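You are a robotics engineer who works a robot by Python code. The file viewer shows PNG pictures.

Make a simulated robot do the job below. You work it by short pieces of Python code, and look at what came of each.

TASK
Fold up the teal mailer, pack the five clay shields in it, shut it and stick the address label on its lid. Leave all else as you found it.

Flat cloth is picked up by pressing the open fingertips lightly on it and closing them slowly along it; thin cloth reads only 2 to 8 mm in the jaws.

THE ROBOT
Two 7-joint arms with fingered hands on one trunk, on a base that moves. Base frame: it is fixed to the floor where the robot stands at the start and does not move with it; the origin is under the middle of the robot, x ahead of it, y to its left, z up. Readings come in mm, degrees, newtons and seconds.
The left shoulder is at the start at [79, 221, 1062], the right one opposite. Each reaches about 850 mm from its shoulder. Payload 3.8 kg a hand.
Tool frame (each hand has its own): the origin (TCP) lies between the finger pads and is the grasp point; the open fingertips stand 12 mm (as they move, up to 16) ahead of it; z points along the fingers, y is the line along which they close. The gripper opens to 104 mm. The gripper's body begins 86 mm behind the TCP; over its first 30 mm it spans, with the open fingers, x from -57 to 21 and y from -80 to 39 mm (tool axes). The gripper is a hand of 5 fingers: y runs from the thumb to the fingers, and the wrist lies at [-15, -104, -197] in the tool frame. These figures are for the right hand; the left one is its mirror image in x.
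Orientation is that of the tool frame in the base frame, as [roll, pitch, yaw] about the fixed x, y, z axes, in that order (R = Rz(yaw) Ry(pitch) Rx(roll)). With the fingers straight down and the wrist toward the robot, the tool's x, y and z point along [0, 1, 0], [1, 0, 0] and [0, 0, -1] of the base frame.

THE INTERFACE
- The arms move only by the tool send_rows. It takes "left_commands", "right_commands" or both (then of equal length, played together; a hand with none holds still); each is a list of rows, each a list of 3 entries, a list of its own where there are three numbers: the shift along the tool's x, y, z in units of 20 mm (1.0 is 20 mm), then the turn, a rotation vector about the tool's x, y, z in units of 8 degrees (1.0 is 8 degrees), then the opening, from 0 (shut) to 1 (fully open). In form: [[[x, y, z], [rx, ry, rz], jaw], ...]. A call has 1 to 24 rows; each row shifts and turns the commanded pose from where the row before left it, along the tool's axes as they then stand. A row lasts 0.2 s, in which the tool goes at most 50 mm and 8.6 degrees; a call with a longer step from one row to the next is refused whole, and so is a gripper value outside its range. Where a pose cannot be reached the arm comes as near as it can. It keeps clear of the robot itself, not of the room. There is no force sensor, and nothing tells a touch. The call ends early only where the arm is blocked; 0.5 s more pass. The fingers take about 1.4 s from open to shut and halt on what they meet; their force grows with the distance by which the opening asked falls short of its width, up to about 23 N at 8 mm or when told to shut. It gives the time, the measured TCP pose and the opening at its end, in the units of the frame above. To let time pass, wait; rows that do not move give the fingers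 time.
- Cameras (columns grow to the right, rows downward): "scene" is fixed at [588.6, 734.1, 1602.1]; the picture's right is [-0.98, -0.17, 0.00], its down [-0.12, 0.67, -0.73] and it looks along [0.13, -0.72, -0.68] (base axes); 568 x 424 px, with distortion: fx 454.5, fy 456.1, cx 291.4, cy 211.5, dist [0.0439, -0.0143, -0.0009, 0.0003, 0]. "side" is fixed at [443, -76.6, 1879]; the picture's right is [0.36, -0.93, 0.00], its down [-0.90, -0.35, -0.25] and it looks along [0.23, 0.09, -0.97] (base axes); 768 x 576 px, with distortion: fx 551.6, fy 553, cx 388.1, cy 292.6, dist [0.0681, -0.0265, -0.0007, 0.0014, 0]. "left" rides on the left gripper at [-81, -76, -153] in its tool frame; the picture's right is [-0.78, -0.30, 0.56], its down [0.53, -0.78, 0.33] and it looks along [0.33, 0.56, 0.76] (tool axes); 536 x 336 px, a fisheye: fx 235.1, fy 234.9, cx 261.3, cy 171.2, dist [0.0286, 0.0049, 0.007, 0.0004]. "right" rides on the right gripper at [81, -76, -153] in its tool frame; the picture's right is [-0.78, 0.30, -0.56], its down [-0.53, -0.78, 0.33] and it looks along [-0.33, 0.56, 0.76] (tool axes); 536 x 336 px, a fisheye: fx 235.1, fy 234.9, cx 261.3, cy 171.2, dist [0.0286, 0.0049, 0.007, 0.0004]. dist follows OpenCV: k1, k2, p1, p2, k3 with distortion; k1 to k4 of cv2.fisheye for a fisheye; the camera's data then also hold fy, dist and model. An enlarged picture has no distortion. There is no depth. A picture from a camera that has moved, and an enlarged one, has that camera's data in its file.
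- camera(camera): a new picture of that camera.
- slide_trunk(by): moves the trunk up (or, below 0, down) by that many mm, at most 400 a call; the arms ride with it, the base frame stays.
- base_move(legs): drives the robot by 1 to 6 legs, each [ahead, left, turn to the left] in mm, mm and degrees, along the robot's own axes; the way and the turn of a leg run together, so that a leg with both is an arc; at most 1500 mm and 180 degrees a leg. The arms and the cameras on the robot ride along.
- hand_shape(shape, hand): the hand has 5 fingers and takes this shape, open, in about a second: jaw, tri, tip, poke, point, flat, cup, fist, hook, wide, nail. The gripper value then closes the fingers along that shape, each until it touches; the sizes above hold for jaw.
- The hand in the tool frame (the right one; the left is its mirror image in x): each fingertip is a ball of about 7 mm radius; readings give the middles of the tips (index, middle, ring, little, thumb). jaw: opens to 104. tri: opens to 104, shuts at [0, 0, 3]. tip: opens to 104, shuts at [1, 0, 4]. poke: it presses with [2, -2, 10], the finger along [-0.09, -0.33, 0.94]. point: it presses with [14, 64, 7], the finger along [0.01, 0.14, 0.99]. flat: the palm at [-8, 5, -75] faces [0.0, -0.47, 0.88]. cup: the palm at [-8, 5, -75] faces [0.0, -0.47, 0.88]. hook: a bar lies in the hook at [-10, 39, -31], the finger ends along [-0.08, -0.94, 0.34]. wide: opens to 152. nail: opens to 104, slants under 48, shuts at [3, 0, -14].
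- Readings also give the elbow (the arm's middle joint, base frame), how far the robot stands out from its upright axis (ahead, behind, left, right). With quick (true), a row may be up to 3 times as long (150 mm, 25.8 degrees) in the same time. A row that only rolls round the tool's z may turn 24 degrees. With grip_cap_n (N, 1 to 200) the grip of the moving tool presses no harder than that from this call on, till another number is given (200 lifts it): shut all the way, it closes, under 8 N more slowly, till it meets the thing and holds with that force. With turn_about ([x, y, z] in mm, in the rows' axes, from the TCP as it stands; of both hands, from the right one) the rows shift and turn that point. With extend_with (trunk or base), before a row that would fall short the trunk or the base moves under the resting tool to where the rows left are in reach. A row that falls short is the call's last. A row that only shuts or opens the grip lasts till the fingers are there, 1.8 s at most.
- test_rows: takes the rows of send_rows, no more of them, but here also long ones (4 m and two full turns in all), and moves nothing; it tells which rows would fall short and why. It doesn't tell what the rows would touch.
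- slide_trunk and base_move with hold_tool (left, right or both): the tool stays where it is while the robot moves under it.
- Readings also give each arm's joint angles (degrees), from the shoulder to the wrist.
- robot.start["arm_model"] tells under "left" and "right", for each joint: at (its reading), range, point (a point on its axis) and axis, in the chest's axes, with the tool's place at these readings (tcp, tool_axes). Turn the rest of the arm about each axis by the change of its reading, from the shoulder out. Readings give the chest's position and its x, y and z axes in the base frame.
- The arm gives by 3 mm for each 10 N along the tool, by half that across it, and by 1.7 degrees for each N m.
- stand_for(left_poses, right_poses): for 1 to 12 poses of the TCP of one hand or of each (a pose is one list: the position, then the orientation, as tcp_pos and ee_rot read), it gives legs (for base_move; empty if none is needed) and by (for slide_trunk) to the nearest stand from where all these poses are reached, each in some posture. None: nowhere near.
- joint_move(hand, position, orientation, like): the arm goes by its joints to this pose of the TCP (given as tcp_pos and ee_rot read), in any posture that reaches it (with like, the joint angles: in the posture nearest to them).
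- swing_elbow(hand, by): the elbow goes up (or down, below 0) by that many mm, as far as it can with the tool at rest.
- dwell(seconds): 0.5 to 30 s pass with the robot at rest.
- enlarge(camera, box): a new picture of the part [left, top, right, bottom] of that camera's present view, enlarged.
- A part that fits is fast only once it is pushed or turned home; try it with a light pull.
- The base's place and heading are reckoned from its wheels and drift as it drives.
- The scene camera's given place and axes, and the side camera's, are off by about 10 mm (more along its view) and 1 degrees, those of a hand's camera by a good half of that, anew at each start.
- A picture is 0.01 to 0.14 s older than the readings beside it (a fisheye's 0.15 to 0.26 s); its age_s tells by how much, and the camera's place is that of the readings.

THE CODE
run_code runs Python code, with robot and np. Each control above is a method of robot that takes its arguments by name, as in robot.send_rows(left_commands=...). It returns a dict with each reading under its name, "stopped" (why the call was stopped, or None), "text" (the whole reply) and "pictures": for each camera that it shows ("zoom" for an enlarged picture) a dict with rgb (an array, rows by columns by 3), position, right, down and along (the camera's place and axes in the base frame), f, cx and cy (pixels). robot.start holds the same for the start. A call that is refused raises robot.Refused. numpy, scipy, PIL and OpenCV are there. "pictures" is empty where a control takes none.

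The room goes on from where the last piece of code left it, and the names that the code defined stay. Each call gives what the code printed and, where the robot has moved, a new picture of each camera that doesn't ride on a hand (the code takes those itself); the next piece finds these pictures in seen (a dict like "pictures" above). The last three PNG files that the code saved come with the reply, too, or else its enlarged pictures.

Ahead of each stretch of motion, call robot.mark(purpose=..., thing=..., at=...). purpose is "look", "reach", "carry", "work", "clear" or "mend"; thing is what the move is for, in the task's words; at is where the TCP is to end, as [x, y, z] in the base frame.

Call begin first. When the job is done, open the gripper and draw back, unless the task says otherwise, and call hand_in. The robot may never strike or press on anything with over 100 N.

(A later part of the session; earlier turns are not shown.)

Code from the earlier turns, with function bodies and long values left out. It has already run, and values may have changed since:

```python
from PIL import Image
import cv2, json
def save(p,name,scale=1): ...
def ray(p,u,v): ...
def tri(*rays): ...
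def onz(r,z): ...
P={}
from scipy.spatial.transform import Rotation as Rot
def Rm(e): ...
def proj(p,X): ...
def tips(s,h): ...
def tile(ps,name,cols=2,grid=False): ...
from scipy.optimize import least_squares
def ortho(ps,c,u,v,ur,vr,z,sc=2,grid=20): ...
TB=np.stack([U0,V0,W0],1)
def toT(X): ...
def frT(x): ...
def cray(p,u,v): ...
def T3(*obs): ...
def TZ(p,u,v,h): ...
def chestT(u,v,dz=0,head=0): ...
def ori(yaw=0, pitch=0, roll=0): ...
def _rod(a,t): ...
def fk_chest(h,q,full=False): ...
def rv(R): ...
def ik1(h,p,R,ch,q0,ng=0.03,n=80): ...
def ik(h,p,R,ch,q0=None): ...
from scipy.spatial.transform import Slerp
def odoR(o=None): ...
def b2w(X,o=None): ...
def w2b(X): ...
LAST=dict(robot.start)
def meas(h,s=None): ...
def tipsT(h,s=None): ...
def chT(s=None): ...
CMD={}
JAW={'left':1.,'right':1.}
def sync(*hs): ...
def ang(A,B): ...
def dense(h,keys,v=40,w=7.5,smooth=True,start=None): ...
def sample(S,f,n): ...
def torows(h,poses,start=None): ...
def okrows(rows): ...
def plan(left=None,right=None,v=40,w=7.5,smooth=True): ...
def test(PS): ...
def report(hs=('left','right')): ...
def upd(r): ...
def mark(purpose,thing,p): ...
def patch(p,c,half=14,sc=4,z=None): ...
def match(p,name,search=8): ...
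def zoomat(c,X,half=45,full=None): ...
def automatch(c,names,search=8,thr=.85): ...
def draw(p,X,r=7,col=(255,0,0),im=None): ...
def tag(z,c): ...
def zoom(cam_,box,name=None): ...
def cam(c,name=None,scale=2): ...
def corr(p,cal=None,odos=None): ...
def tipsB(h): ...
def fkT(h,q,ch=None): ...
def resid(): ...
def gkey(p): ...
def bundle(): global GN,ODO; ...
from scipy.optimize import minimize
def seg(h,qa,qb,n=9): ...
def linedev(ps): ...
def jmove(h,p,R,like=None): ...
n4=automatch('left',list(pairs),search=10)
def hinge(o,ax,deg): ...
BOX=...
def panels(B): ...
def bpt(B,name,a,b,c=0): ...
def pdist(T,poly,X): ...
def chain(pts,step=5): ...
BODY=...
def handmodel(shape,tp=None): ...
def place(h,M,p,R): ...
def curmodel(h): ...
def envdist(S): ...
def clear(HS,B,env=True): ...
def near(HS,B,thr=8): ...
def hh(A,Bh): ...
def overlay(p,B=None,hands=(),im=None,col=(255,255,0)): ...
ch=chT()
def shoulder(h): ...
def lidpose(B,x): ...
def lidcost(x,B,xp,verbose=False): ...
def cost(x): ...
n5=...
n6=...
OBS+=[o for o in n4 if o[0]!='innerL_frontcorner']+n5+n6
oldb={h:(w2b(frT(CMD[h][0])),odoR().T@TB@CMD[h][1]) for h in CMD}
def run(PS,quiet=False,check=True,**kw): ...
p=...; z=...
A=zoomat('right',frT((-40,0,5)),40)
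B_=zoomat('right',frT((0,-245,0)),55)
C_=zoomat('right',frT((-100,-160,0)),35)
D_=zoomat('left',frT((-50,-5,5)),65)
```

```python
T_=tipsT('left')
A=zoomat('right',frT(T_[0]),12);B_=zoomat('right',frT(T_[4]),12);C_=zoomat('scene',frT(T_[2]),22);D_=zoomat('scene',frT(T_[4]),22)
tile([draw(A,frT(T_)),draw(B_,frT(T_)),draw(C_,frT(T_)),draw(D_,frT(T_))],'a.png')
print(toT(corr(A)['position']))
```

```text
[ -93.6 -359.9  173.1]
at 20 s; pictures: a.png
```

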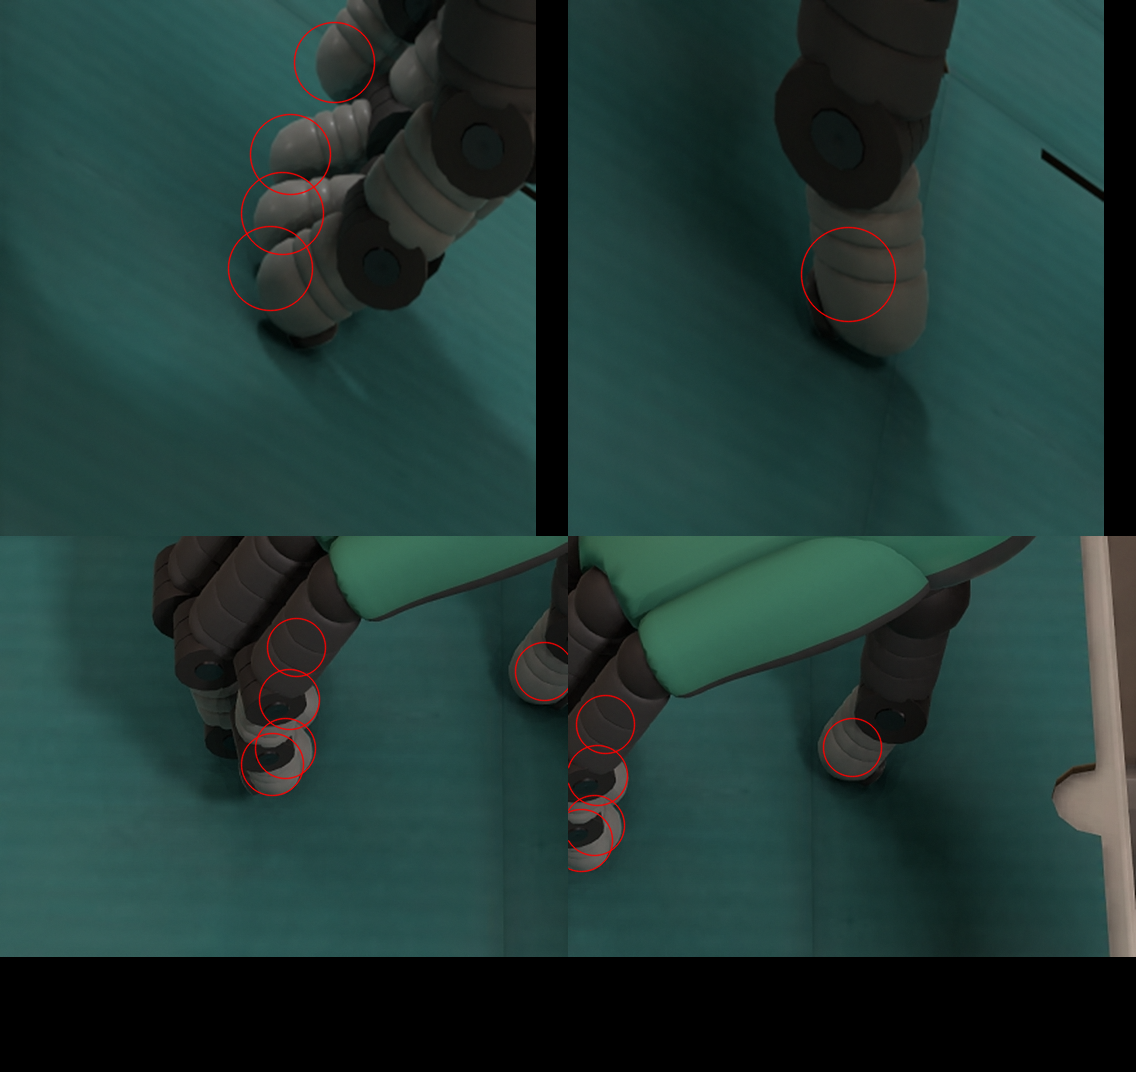

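```python
LM=np.array([10.8,103.6,-17.2])
for yw in(0,-15,-30,-45):
    R=ori(yw,22);qq=LAST['left_joint angles']
    for u in(15,-107,-170):
        qq,e,pts,mg=ik('left',np.array([u,0,9.])-R@LM,R,ch,qq);print(yw,u,np.round(qq),np.round(e,1),np.round(pts[3]),round(mg))
```

```text
0 15 [ 51.  19. -71. 111. -14. -86.  72.] [0. 0.] [-339.  316.   46.] 29
0 -107 [  5.   6. -55. 127. -49. -77.  47.] [0. 0.] [-548.  249.  -27.] 17
0 -170 [ -8.   6. -60. 132. -62. -74.  48.] [0. 0.] [-617.  252.  -12.] 12
-15 15 [ 55.  33. -72. 118.  -3. -69.  67.] [0. 0.] [-342.  382.   77.] 26
-15 -107 [ 21.  29. -60. 136. -25. -75.  52.] [0. 0.] [-473.  364.    1.] 8
-15 -170 [ -3.  23. -56. 142. -41. -68.  42.] [0. 0.] [-586.  337.   -6.] 2
-30 15 [ 59.  44. -72. 118.  10. -48.  56.] [0. 0.] [-353.  429.  109.] 26
-30 -107 [ 36.  49. -65. 139.  -6. -59.  56.] [0. 0.] [-430.  447.   72.] 5
-30 -170 [ 17.  48. -60. 143. -18. -61.  51.] [30.7  3.6] [-494.  445.   51.] 1
-45 15 [ 65.  51. -74. 112.  36. -29.  30.] [0. 0.] [-355.  454.  141.] 32
-45 -107 [ 41.  59. -63. 135.  16. -38.  40.] [0. 0.] [-429.  484.  120.] 9
-45 -170 [ 26.  63. -58. 143.   4. -41.  44.] [18.9  2.1] [-471.  493.  116.] 1
at 20 s; pictures: none, as the robot has not moved
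```

```python
mark('mend','teal mailer',(-70,-10,-15))
RH=ori(0,22)
def atL(tip,R=RH): return np.array(tip,float)-R@LM
run(plan(left=[((-62,-8,42),ori(0,8),.6)]),quiet=True)
upd(robot.hand_shape(shape='flat',hand='left'));JAW['left']=1.
print(LAST['left_fingertips']);LM=np.array(LAST['left_fingertips'][1])
run(plan(left=[(atL((15,0,22)),RH,1),(atL((15,0,6.5)),RH,1,6)]))
print(LAST['left_fingertips'])
T_=tipsT('left');A=zoomat('right',frT(T_[0]),30);C_=zoomat('scene',frT(T_[2]),40)
tile([draw(A,frT(T_)),draw(C_,frT(T_))],'a.png')
```

```text
[[-11.2, 90.5, -19.8], [11.0, 100.4, -13.2], [32.2, 94.9, -21.6], [53.9, 74.1, -33.6], [-46.4, 53.4, -45.6]]
left tcp [-72.3 -10.5 -44.1] err [ 0.8  0.5 -0.8] rot err [-0.  -0.  -0.1] gap 96.1 q [ 83.  22. -99. 111.   7. -87.  98.] elbow [-257.  331.  159.]
   tips [[7.1, -22.2, 15.0], [18.6, 0.1, 13.2], [9.1, 21.9, 15.3], [-17.4, 44.4, 14.0], [-37.7, -51.5, 20.6]]
[[-11.6, 95.8, -25.0], [10.7, 105.8, -19.1], [32.5, 97.7, -24.6], [55.0, 72.6, -33.3], [-40.9, 56.4, -47.0]]
at 24 s; pictures: scene, side, a.png
```

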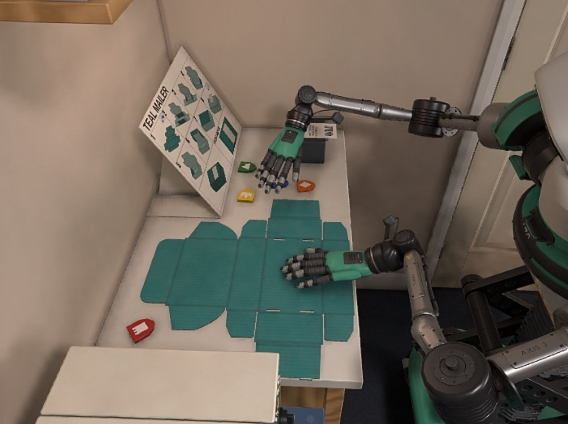

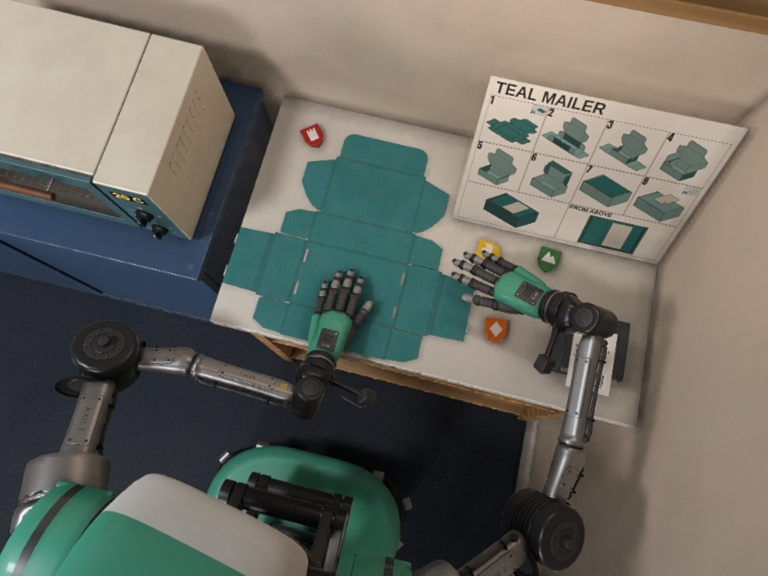

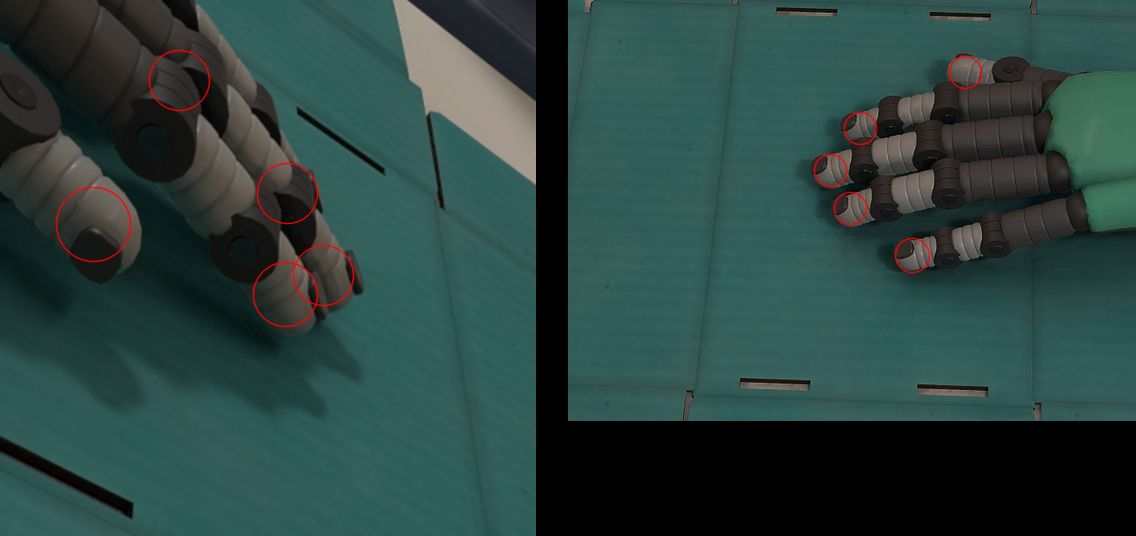

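```python
p=CMD['left'][0]-[0,0,7.5]
run(plan(left=[(p,None,None,4)]))
print(LAST['left_fingertips'])
T_=tipsT('left');A=zoomat('right',frT(T_[0]),30);C_=zoomat('scene',frT(T_[2]),40)
tile([draw(A,frT(T_)),draw(C_,frT(T_))],'a.png')
```

```text
left tcp [-72.1 -11.  -51.1] err [ 1.  -0.  -0.3] rot err [ 0.  -0.4  0. ] gap 96.1 q [  83.   22. -100.  110.    6.  -87.   99.] elbow [-256.  329.  158.]
   tips [[7.0, -22.6, 8.5], [18.9, -0.8, 9.5], [8.8, 21.5, 8.9], [-16.1, 44.1, 8.3], [-37.7, -52.8, 13.9]]
[[-11.6, 95.8, -25.0], [10.2, 107.2, -21.4], [32.5, 97.7, -24.6], [55.1, 74.4, -33.6], [-41.8, 56.6, -47.0]]
at 25 s; pictures: scene, side, a.png
```

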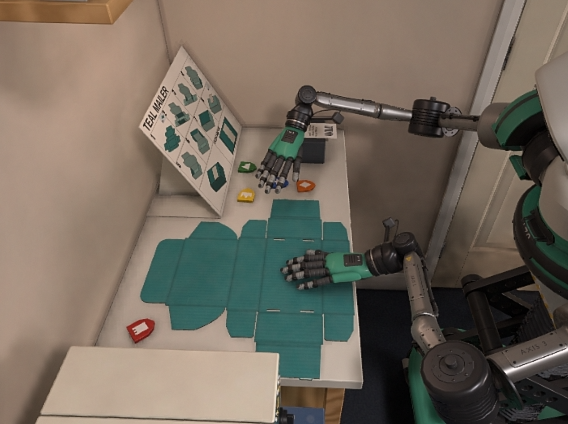

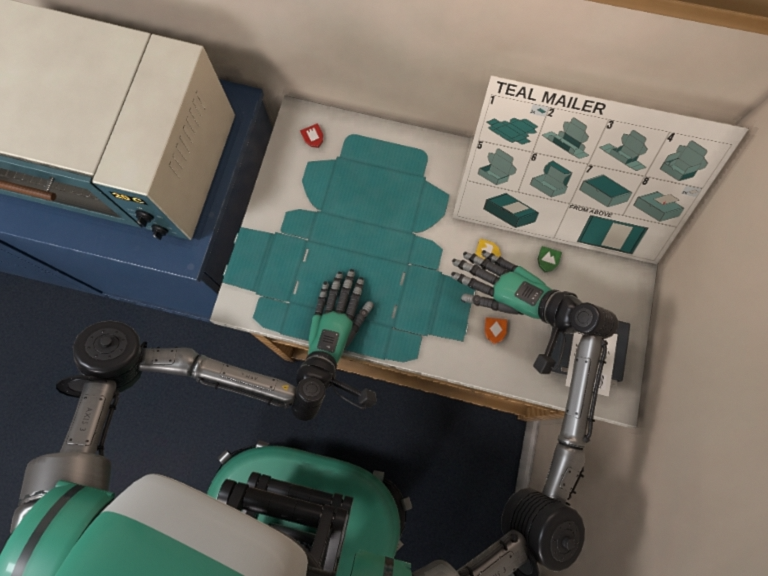

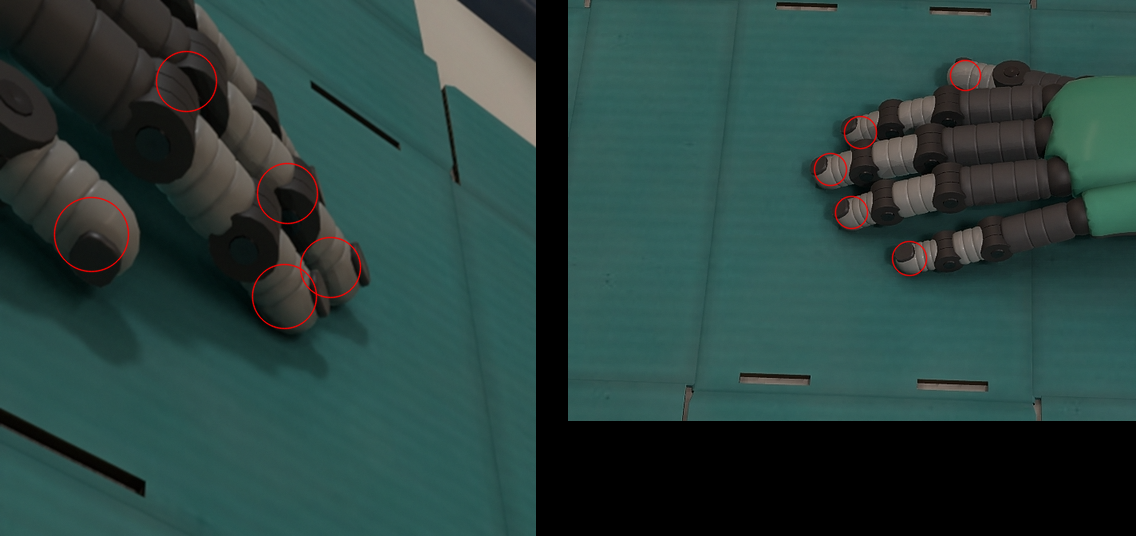

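```python
mark('work','teal mailer',CMD['left'][0]+[-122,0,-2])
p=CMD['left'][0]-[0,0,2]
run(plan(left=[(p,None,None,3),(p-[35,0,0],None,None,10)],smooth=False))
print(LAST['left_fingertips'])
z=zoom('side',[200,110,500,380]);Image.fromarray(overlay(z,dict(BOX,u=-35))).save('a.png')
```

```text
left tcp [-108.1   -9.3  -52. ] err [0.1 1.7 0.8] rot err [-0.  -0.7 -0.1] gap 0.0 q [  82.   22. -102.  116.    4.  -93.  102.] elbow [-261.  329.  152.]
   tips [[-29.4, -21.0, 8.0], [-16.9, 1.4, 7.7], [-26.8, 23.6, 8.0], [-51.3, 45.5, 10.3], [-74.5, -49.5, 12.8]]
[[-11.6, 95.8, -25.0], [10.9, 107.1, -19.9], [33.0, 98.1, -24.0], [54.9, 76.3, -35.6], [-40.1, 56.0, -46.8]]
at 26 s; pictures: scene, side, a.png
```

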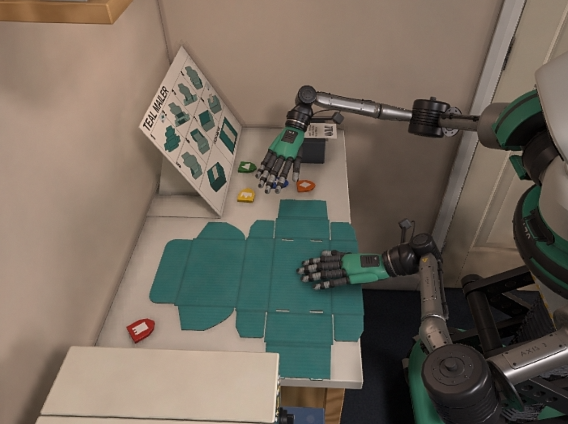

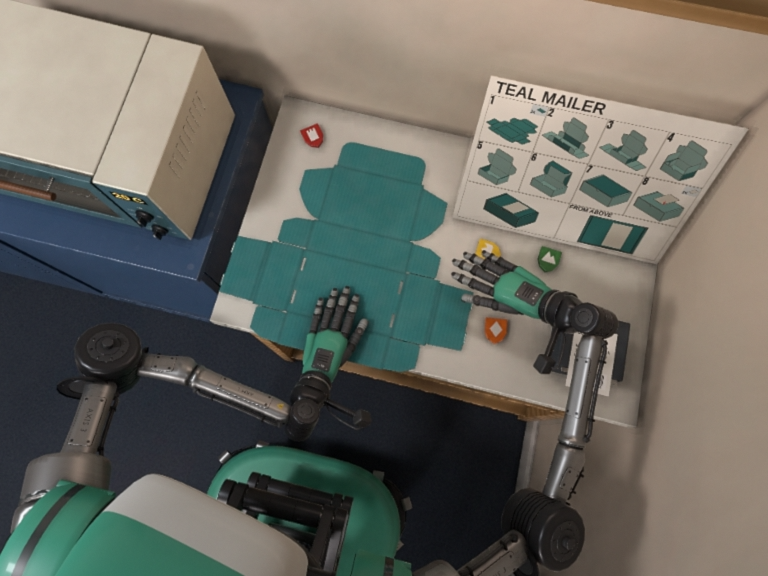

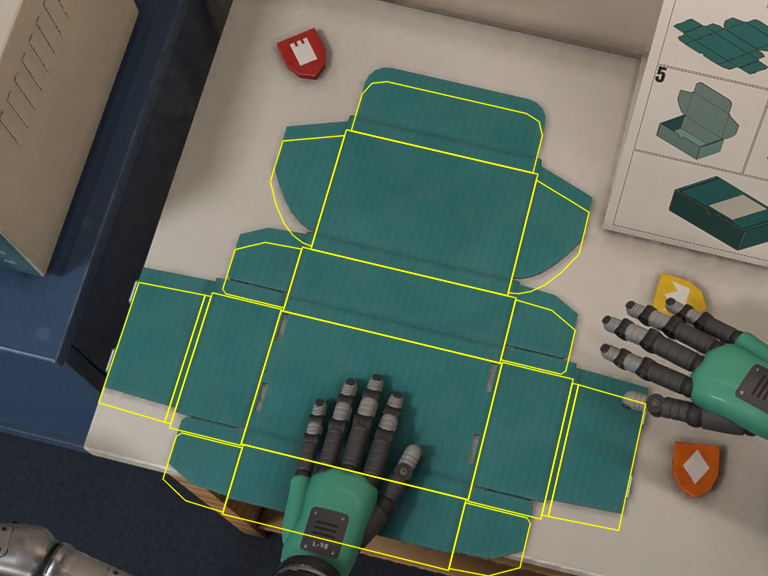

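```python
def tealness(p):
    im=p['rgb'].astype(np.float32);return cv2.GaussianBlur((im[...,1]-im[...,0])/(im.sum(2)+30),(0,0),.8)
def fitflat(B,names=('slotL_back','slotR_back','outerL_back','outerR_back','innerR_back','outerR_front','outerL_front','lid_L','lid_R','wingL','wingR','slotR_front','slotL_front'),search=14,c='side'):
    full=cam(c);A=[];Bq=[];T=panels(B)['base'][0]
    for n in names:
        x0=toT(P[n]);X=(T@np.r_[x0[:2],.9,1])[:3];z=zoomat(c,frT(X),45,full)
        ref=[(o[1],o[2],o[3]) for o in OBS if o[0]==n and o[1]['cam']=='side'][0]
        hf=18 if 'slot' in n else 12
        t,_=patch(ref[0],onz(cray(*ref),P[n][2]),hf);s_,ok=patch(z,frT(X),hf+search)
        r=cv2.matchTemplate(s_,t,cv2.TM_CCOEFF_NORMED);i,j=np.unravel_index(r.argmax(),r.shape)
        if r.max()>.93: A.append(x0[:2]);Bq.append(toT(frT(X)+[i/4-search,j/4-search,0])[:2])
    A=np.array(A);Bq=np.array(Bq)
    f=lambda x:((A@_rod(np.array([0,0,1.]),np.radians(x[2]))[:2,:2].T+x[:2])-Bq).ravel()
    s=least_squares(f,[B['u'],B['v'],B['yaw']],loss='soft_l1',f_scale=.5);print('box',s.x,len(A),'rms',np.round(np.std(s.fun),2))
    return dict(B,u=s.x[0],v=s.x[1],yaw=s.x[2])
BOX=fitflat(dict(BOX,u=-20))
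p=CMD['left'][0]-[0,0,3]
run(plan(left=[(p,None,None,3),(p-[55,0,0],None,None,10)],smooth=False))
print(LAST['left_fingertips'])
BOX=fitflat(dict(BOX,u=BOX['u']-45))
z=zoom('side',[190,130,490,420]);Image.fromarray(overlay(z,BOX)).save('a.png')
```

```text
box [-19.4  -0.1   0. ] 12 rms 0.14
left tcp [-160.7  -11.3  -52.6] err [ 2.4 -0.3  3.2] rot err [-0.1 -1.   0. ] gap 0.0 q [  80.   21. -105.  123.    0. -101.  104.] elbow [-260.  321.  137.]
   tips [[-82.3, -22.7, 7.9], [-69.9, -0.2, 7.5], [-79.8, 21.7, 8.8], [-105.3, 43.8, 10.8], [-127.4, -51.2, 12.4]]
[[-11.6, 95.8, -25.0], [10.9, 107.1, -19.9], [32.8, 98.5, -25.0], [54.9, 75.9, -36.8], [-40.1, 56.0, -46.8]]
box [-49.9  -0.6  -0.3] 9 rms 0.47
at 28 s; pictures: scene, side, a.png
```

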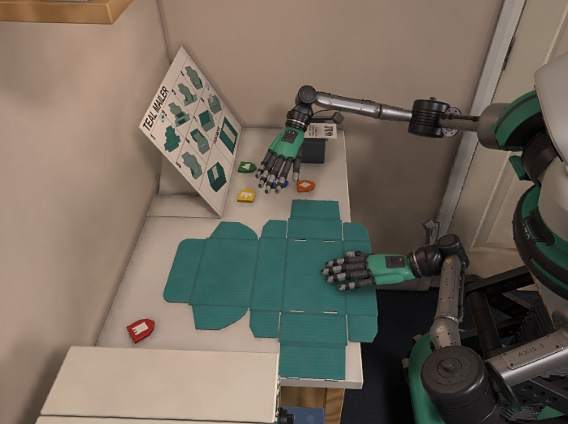

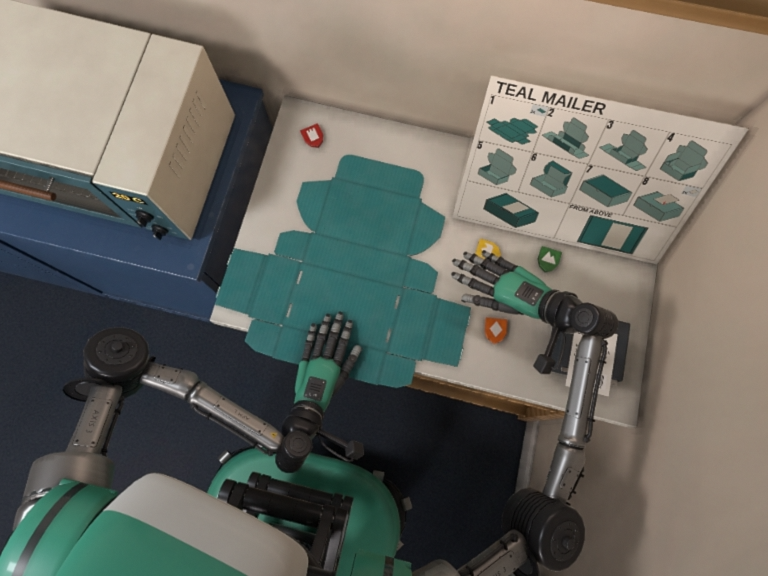

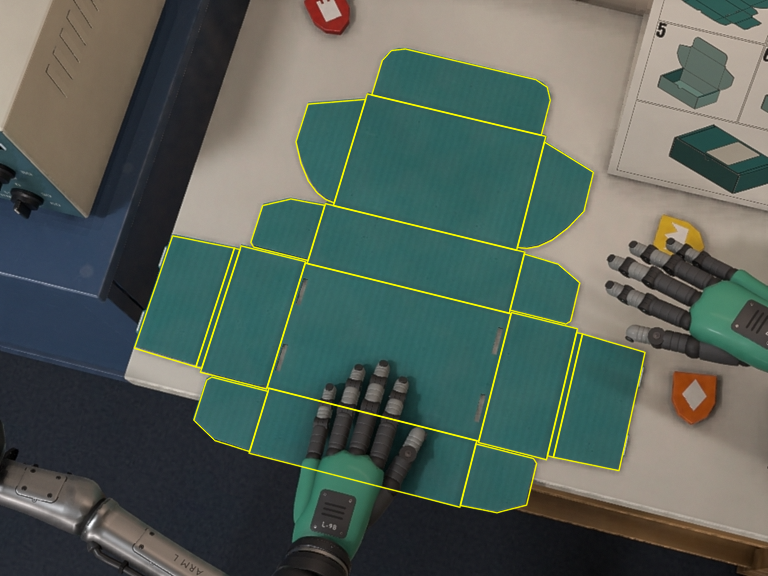

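```python
pz=CMD['left'][0].copy();p1=pz+[82,0,0]
mark('work','teal mailer',p1-[112,0,-1])
run(plan(left=[(pz+[8,0,18],None),(p1+[-8,0,18],None),(p1+[0,0,1],None,None,10),(p1+[-10,0,1],None,None,10),(p1+[-108,0,1],None,None,14)]))
print(LAST['left_fingertips'])
BOX=fitflat(dict(BOX,u=BOX['u']-58),search=18)
z=zoom('side',[180,140,490,440]);Image.fromarray(overlay(z,BOX)).save('a.png')
```

```text
left tcp [-187.9  -10.7  -51.9] err [1.3 0.3 2.9] rot err [ 0.  -1.2  0.1] gap 96.1 q [  78.   20. -106.  126.   -2. -106.  105.] elbow [-269.  316.  132.]
   tips [[-109.6, -22.7, 8.2], [-98.0, -0.1, 7.6], [-107.6, 21.4, 7.6], [-132.7, 44.3, 11.8], [-154.7, -50.7, 13.2]]
[[-12.2, 95.6, -24.4], [10.4, 106.1, -19.3], [31.9, 97.3, -23.0], [54.9, 75.9, -36.8], [-40.1, 56.0, -46.8]]
box [-111.7   -1.8   -0.5] 13 rms 0.22
at 31 s; pictures: scene, side, a.png
```

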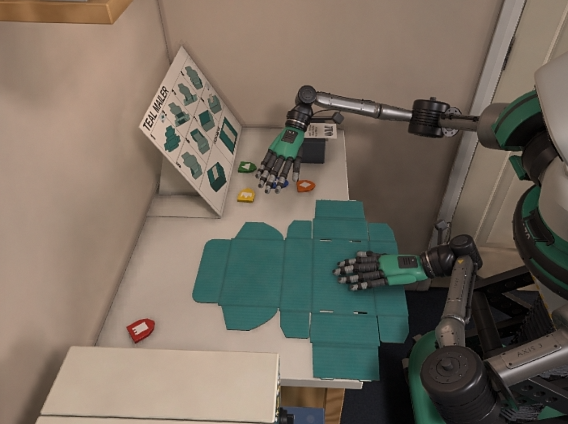

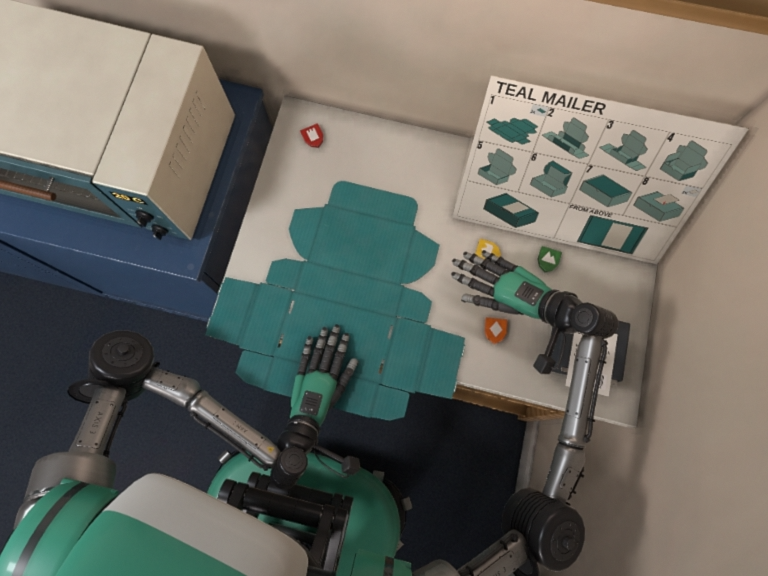

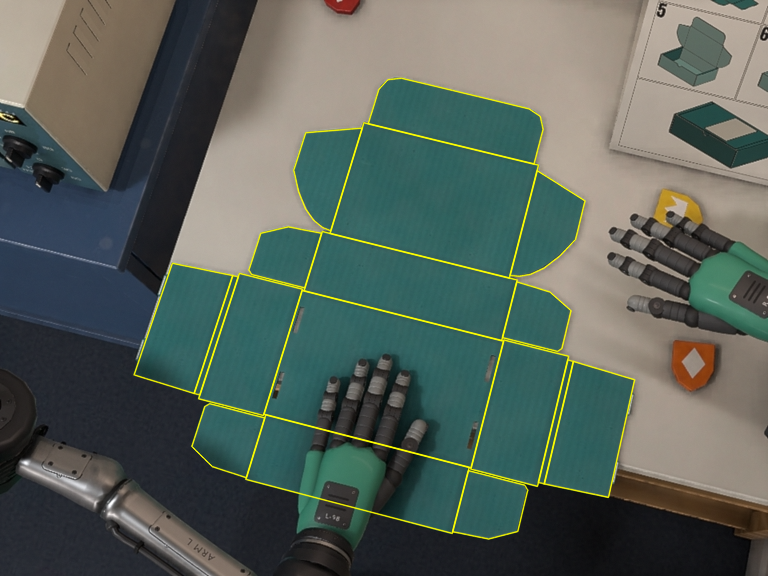

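```python
LM=np.array([10.7,105.8,-19.1]);R8=ori(0,6)
mark('work','teal mailer',atL((-171.5,0,-3),R8))
keys=[(atL((-104,0,20),ori(0,20)),ori(0,20)),(atL((-160,0,22),R8),R8),(atL((-170,0,10),R8),R8,None,10),(atL((-171.5,0,-3),R8),R8,None,3.5)]
run(plan(left=keys))
print(LAST['left_fingertips'])
cam('right','a.png');z=zoom('scene',[170,150,420,400],'b.png')
```

```text
left tcp [-275.4  -10.6  -32. ] err [-0.7  0.1  1.1] rot err [-0.1 -0.4 -0.1] gap 96.1 q [  79.   17. -100.  136.   20. -114.  108.] elbow [-262.  302.  134.]
   tips [[-183.2, -22.9, 2.9], [-170.3, -0.8, 0.3], [-181.3, 22.7, 2.3], [-204.0, 44.2, 12.9], [-225.1, -50.7, 20.8]]
[[-12.2, 95.6, -24.4], [9.9, 108.1, -20.4], [33.4, 97.3, -23.7], [54.9, 75.9, -36.8], [-40.1, 56.0, -46.8]]
at 34 s; pictures: scene, side, a.png, b.png
```

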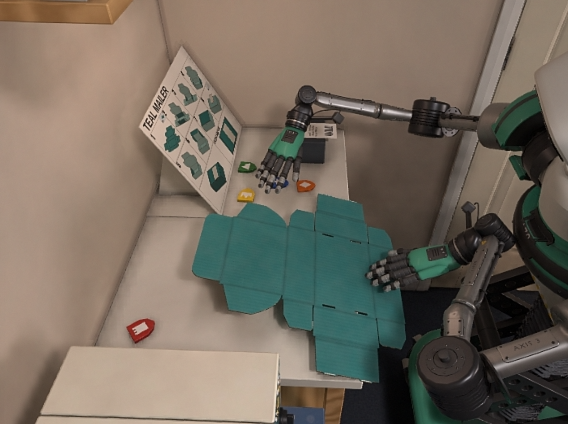

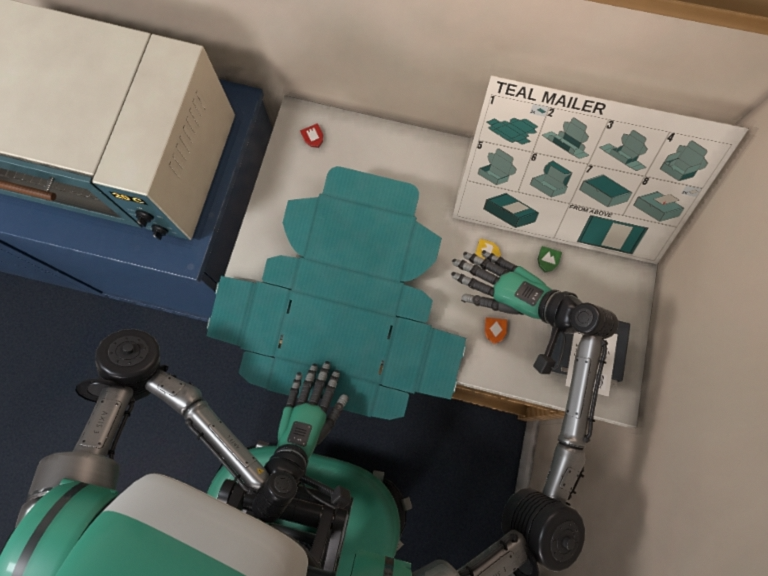

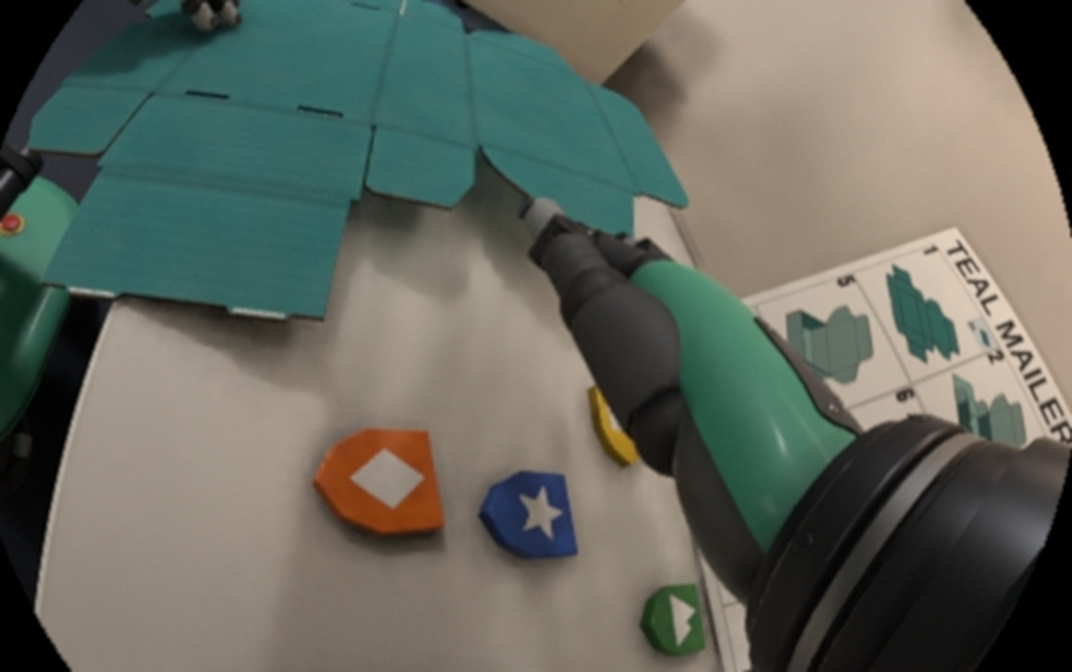

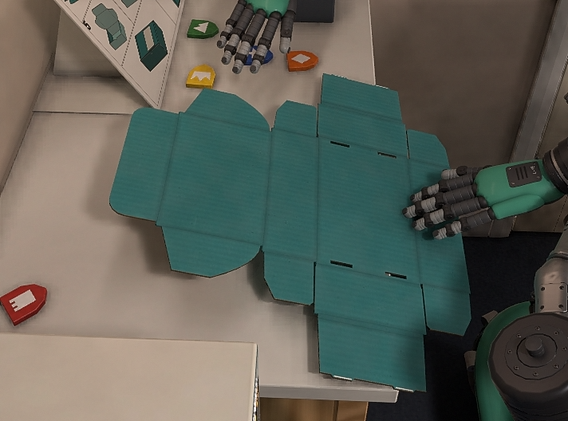

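```python
zb=z;zs=zoom('side',[190,140,490,440],'a.png')
def fitB(B,free,obs,prior=None,show=True):
    def f(x):
        Bx=dict(B,**dict(zip(free,x)));PN=panels(Bx);res=[]
        for o in obs:
            p,n,a,b,u,v=o[:6];c=o[6] if len(o)>6 else 0
            X=frT((PN[n][0]@np.array([a,b,c,1.]))[:3]);q=corr(p);d=np.linalg.norm(X-q['position'])
            res+=list((proj(q,X)[0]-[u,v])*d/p['f'])
        return np.r_[res,[(xi-B[k])/(prior or {}).get(k,60) for k,xi in zip(free,x)]]
    s=least_squares(f,[B[k] for k in free],loss='soft_l1')
    if show: print({k:round(float(x),1) for k,x in zip(free,s.x)},'res',np.round(s.fun[:2*len(obs)],1))
    return dict(B,**{k:float(x) for k,x in zip(free,s.x)})
Image.fromarray(overlay(zs,dict(BOX,tilt=16))).save('b.png');Image.fromarray(overlay(zb,dict(BOX,tilt=16))).save('c.png')
```

```text
at 34 s; pictures: a.png, b.png, c.png
```

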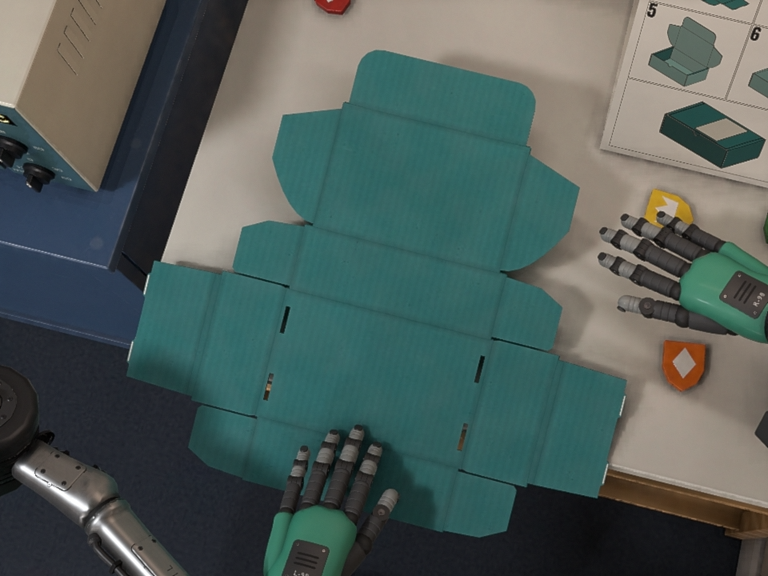

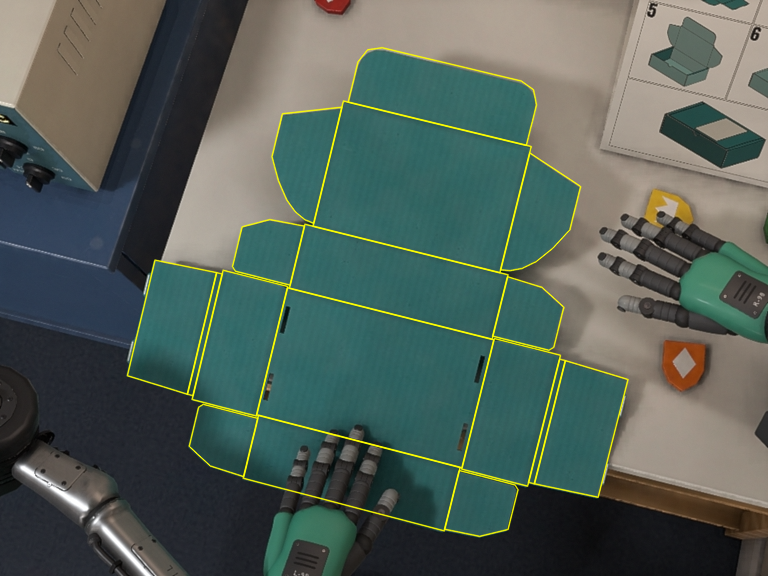

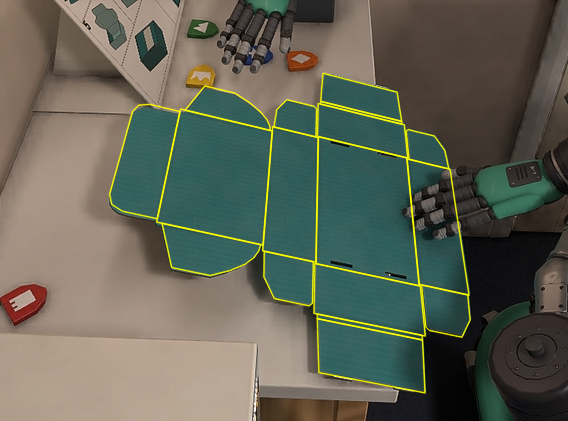

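```python
MF=handmodel('flat');print(LAST['right_fingertips'])
def lidcost(x,B,xp,verbose=False,gap=0):
    p,R=lidpose(B,x);HS=place('right',MF,p,R);PN=panels(B);c=0
    S=np.vstack([HS['index'],HS['middle'],HS['ring']])
    d=np.minimum(np.minimum(pdist(*PN['lid'],S[:,:3]),pdist(*PN['back'],S[:,:3])),pdist(*PN['wingR'],S[:,:3]))-S[:,3]
    T=PN['lid'][0];Lc=(S[:,:3]-T[:3,3])@T[:3,:3]
    wts=np.exp(-(d-d.min())/1.0);wts/=wts.sum();cp=wts@Lc
    c+=3*(d.min()-gap)**2+2*max(0,cp[2]+7)**2
    s=cp[0]-66.7;ratio=max(0,-cp[1]-97.5)/s
    c+=300*ratio**2+300*(max(0,s-60)/s)**2*0.6
    for k in('thumb','palm','wrist','cam','little'):
        for n in('lid','wingR','ebR','back','tuck','outR','inR'): c+=.5*max(0,7-(pdist(*PN[n],HS[k][:,:3])-HS[k][:,3]).min())**2
    for n in('ebR','outR','inR'): c+=.5*max(0,6-(pdist(*PN[n],S[:,:3])-S[:,3]).min())**2
    A=np.vstack(list(HS.values()));E=envdist(A)
    c+=.5*max(0,4-E['table'].min())**2+sum(.5*max(0,12-E[n].min())**2 for n in('card','yellow','shields','disp'))
    wr=p+R@np.array([-15,-104,-197]);dd=np.linalg.norm(wr-shoulder('right'));c+=.05*max(0,dd-590)**2
    c+=.01*((x[3:]-xp[3:])**2).sum()+.004*((x[:2]-xp[:2])**2).sum()
    if verbose: return round(c),np.round(cp),round(dd),near(HS,B,6)
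    return c
ch=chT();xp=np.array([160,-120,20,75,20,8.]);LP={};qq=LAST['right_joint angles']
for th in(24,35,50,65,80,95,110,125):
    B=dict(BOX,back=th)
    o=minimize(lidcost,xp,args=(B,xp),method='Powell',options={'xtol':.1,'ftol':1e-4});xp=o.x;LP[th]=xp
    p,R=lidpose(B,xp);qq,e,pts,mg=ik('right',p,R,ch,qq)
    print(th,xp,lidcost(xp,B,xp,True),np.round(qq),np.round(e,1),np.round(pts[3]),np.round(pts[5]))
    if th==24: print('tilted:',near(place('right',MF,p,R),dict(BOX,tilt=16,back=-1.5),8))
```

```text
[[10.8, 93.8, -20.7], [-9.9, 105.1, -19.1], [-32.2, 97.7, -24.4], [-53.5, 72.6, -33.0], [40.6, 56.9, -47.2]]
24 [ 150.2 -111.5   17.2   62.2   21.3    8.7] (68, array([ 147., -131.,   -7.]), 525, {'index/wingR': -0.5, 'middle/wingR': 2.2, 'little/table': 3.3, 'index/ebR': 3.6, 'ring/table': 4.6}) [ 46.  39. -21.  76.  96. -70. -56.] [0. 0.] [-371. -372.   80.] [ -43. -353.  105.]
tilted: {'thumb/ebR': -11.1, 'index/ebR': 1.9, 'little/table': 3.3, 'ring/table': 4.6, 'middle/table': 7.6}
35 [ 139.2 -111.3   12.2   74.1   19.3   19.8] (53, array([ 141., -125.,   -6.]), 574, {'index/wingR': -0.0, 'index/ebR': 3.3, 'little/table': 5.4}) [ 63.  37. -33.  57. 106. -87. -61.] [0. 0.] [-320. -358.  120.] [   9. -366.  117.]
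50 [ 134.5 -102.8   11.8   82.9   23.1   19.4] (47, array([ 140., -123.,   -8.]), 590, {'index/wingR': -0.0, 'index/ebR': 2.5, 'index/back': 2.6, 'index/lid': 4.6}) [ 68.  33. -37.  48. 110. -93. -69.] [0. 0.] [-301. -342.  133.] [  28. -361.  115.]
65 [125.5 -88.3  10.4  89.8  27.2  18.5] (22, array([ 130., -104.,  -10.]), 594, {'index/ebR': 0.4, 'index/back': 0.8, 'index/lid': 2.5, 'index/wingR': 2.7}) [ 68.  31. -38.  46. 112. -96. -74.] [0. 0.] [-295. -331.  131.] [  33. -347.  103.]
80 [125.4 -70.8   8.3  93.7  20.9  20. ] (0, array([129., -79., -10.]), 591, {'index/back': 0.0, 'index/lid': 1.6, 'index/wingR': 2.7, 'index/ebR': 5.6}) [ 74.  32. -48.  48. 115. -98. -71.] [0. 0.] [-284. -331.  151.] [  45. -317.  136.]
95 [124.3 -71.7   8.3  92.9  21.8  19.4] (0, array([126., -75.,  -9.]), 572, {'index/back': -0.0, 'index/lid': 3.1, 'index/wingR': 4.8}) [ 69.  36. -45.  57. 116. -95. -68.] [0. 0.] [-303. -352.  138.] [  24. -320.  134.]
110 [121.2 -72.8   8.3  90.9  24.4  15.9] (0, array([122., -76.,  -9.]), 548, {'index/back': 0.0, 'index/lid': 5.3, 'index/ebR': 5.7}) [ 60.  39. -37.  68. 115. -90. -67.] [0. 0.] [-332. -368.  115.] [  -6. -327.  123.]
125 [118.7 -90.6   8.4 100.9  22.4  14.9] (0, array([119., -91.,  -9.]), 577, {'index/back': 0.1, 'index/ebR': 5.4}) [ 71.  37. -50.  55. 119. -99. -79.] [0. 0.] [-302. -355.  145.] [  25. -329.  125.]
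at 34 s; pictures: none, as the robot has not moved
```

```python
_hm=handmodel
def handmodel(shape,tp=None):
    if shape=='flat':
        F={'index':[(12,20,-84,10),(11,62,-52,9.5),(11.2,94.5,-22.5,7.5)],'middle':[(-10,22,-88,10),(-10,68,-53,9.5),(-10.5,105.3,-19.1,7.5)],'ring':[(-30,18,-88,10),(-31,60,-55,9.5),(-32.2,97.5,-24.4,7.5)],'little':[(-47,8,-88,10),(-50,44,-58,9),(-53.8,72.6,-33,7.5)],'thumb':[(14,-42,-105,15),(28,-2,-80,13),(36,33,-60,10),(41,57.5,-46.5,9)]}
        o={k:chain(v) for k,v in F.items()};o.update(BODY);return o
    return _hm(shape,tp)
MF=handmodel('flat');ITIP=np.array([11.2,94.5,-22.5])
Bt=dict(BOX,tilt=16,back=-1.5)
def c0(x,B,xp):
    p,R=lidpose(B,x);HS=place('right',MF,p,R);PN=panels(Bt);A=np.vstack(list(HS.values()))
    return lidcost(x,B,xp)+sum(1.0*max(0,5-(pdist(*PN[n],A[:,:3])-A[:,3]).min())**2 for n in('lid','wingR','ebR','back','outR','inR'))
LP={};qq=LAST['right_joint angles'];xp=np.array([185,-125,22,80,15,8.])
for th in(22,32,45,58,70,82,95,110,125):
    B=dict(BOX,back=th)
    o=minimize(c0 if th==22 else lidcost,xp,args=(B,xp),method='Powell',options={'xtol':.1,'ftol':1e-4});xp=o.x;LP[th]=xp
    p,R=lidpose(B,xp);qq,e,pts,mg=ik('right',p,R,ch,qq)
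    print(th,xp,lidcost(xp,B,xp,True),np.round(qq),np.round(e,1),np.round(p+R@ITIP))
    if th==22: print('tilted:',near(place('right',MF,p,R),Bt,8))
```

```text
22 [ 170.8 -124.6   20.    71.5   17.7   11.8] (106, array([ 171., -149.,   -8.]), 591, {'index/wingR': -0.2, 'middle/wingR': 3.5, 'little/table': 4.0}) [ 67.  33. -33.  48. 100. -84. -69.] [0. 0.] [  58. -128.   21.]
tilted: {'little/table': 4.0, 'thumb/ebR': 4.6, 'ring/table': 7.8}
32 [ 139.8 -115.6    9.9   77.5   19.3   16.3] (52, array([ 141., -125.,   -6.]), 584, {'index/wingR': -0.2, 'index/ebR': 3.2, 'middle/wingR': 4.3}) [ 66.  35. -36.  52. 106. -89. -68.] [0. 0.] [  21. -118.   31.]
45 [ 138.4 -113.8    9.5   80.6   22.2   15.9] (47, array([ 140., -123.,   -7.]), 583, {'index/wingR': -0.1, 'index/ebR': 3.1, 'index/back': 4.8}) [ 66.  36. -35.  52. 109. -90. -70.] [0. 0.] [  12. -117.   45.]
58 [ 134.2 -101.7   10.7   86.6   25.3   15.7] (39, array([ 139., -119.,   -9.]), 591, {'index/wingR': 0.2, 'index/back': 1.6, 'index/ebR': 2.1, 'index/lid': 3.0}) [ 68.  33. -37.  48. 111. -94. -74.] [0. 0.] [  -1. -104.   53.]
70 [130.6 -70.1   8.5  91.8  24.4  21.7] (9, array([140., -99., -10.]), 596, {'index/back': -0.0, 'index/lid': 0.0, 'index/wingR': 0.1, 'index/ebR': 5.0}) [ 72.  30. -43.  45. 114. -98. -71.] [0. 0.] [-16. -73.  58.]
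82 [127.5 -70.5   8.5  91.5  22.7  18.8] (3, array([132., -84., -10.]), 579, {'index/back': -0.0, 'index/lid': 0.8, 'index/wingR': 1.7, 'index/ebR': 4.7, 'thumb/wingR': 5.8}) [ 69.  34. -43.  54. 114. -95. -69.] [0. 0.] [-29. -73.  60.]
95 [128.6 -76.6   8.6  92.3  24.6  10.8] (3, array([131., -85., -10.]), 559, {'index/back': 0.1, 'index/lid': 1.1, 'index/wingR': 2.3, 'index/ebR': 4.2, 'thumb/wingR': 5.8}) [ 63.  38. -38.  63. 114. -91. -73.] [0. 0.] [-42. -79.  63.]
110 [126.2 -89.2   8.8  94.8  24.1   4.1] (4, array([127., -92.,  -9.]), 549, {'index/back': 0.3, 'index/lid': 2.8, 'index/ebR': 3.4, 'index/wingR': 4.6}) [ 61.  41. -37.  67. 114. -90. -79.] [0. 0.] [-58. -91.  60.]
125 [128.4 -94.    8.8  99.8  25.4  -1.7] (4, array([129., -95.,  -9.]), 549, {'index/back': 0.3, 'index/lid': 1.6, 'index/ebR': 3.5, 'index/wingR': 3.9, 'thumb/wingR': 6.0}) [ 60.  41. -37.  67. 115. -92. -87.] [0. 0.] [-74. -96.  57.]
at 34 s; pictures: none, as the robot has not moved
```

```python
def checkpath(h,PS,M,B,thr=8,other=None):
    worst={}
    prev=CMD[h]
    for i,(p,R,j) in enumerate(PS[h]):
        for pp,RR in(((p+prev[0])/2,Slerp([0,1],Rot.from_matrix([prev[1],R]))(.5).as_matrix()),(p,R)):
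            HS=place(h,M,pp,RR)
            d=near(HS,B(i) if callable(B) else B,thr)
            if other is not None: d['other']=round(float(hh({k:v[::2] for k,v in HS.items()},{k:v[::2] for k,v in other.items()})),1)
            for k,v in d.items():
                if k not in worst or v<worst[k][0]: worst[k]=(v,i)
        prev=(p,R)
    print(h,len(PS[h]),'rows',dict(sorted(worst.items(),key=lambda x:x[1][0])))
p0,R0_=lidpose(dict(BOX,back=22),LP[22]);p0=p0+[0,0,2]
keys=[(p0+[-6,-52,16],R0_),(p0+[-2,-25,1],R0_,None,20),(p0,R0_,None,15)]
PS=plan(right=keys);checkpath('right',PS,MF,Bt,10)
mark('reach','teal mailer',p0)
run(PS)
zb=zoom('scene',[170,130,420,380]);Image.fromarray(overlay(zb,Bt)).save('a.png');cam('right','b.png');
```

```text
right 6 rows {'wrist/disp': (3.8, 2), 'thumb/ebR': (4.4, 5), 'little/table': (6.0, 5), 'index/wingR': (9.1, 5), 'little/yellow': (9.7, 2), 'ring/table': (9.8, 5)}
right tcp [  32.5 -207.2  -29.2] err [ 0.1 -0.3 -1.3] rot err [ 0.1 -0.2  0.2] gap 0.2 q [ 68.  35. -37.  49. 104. -83. -70.] elbow [-305. -349.  137.]
   tips [[57.7, -128.2, 20.4], [80.9, -124.0, 18.1], [99.4, -139.2, 16.3], [111.0, -171.0, 12.6], [19.1, -161.0, 40.0]]
at 35 s; pictures: scene, side, a.png, b.png
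```

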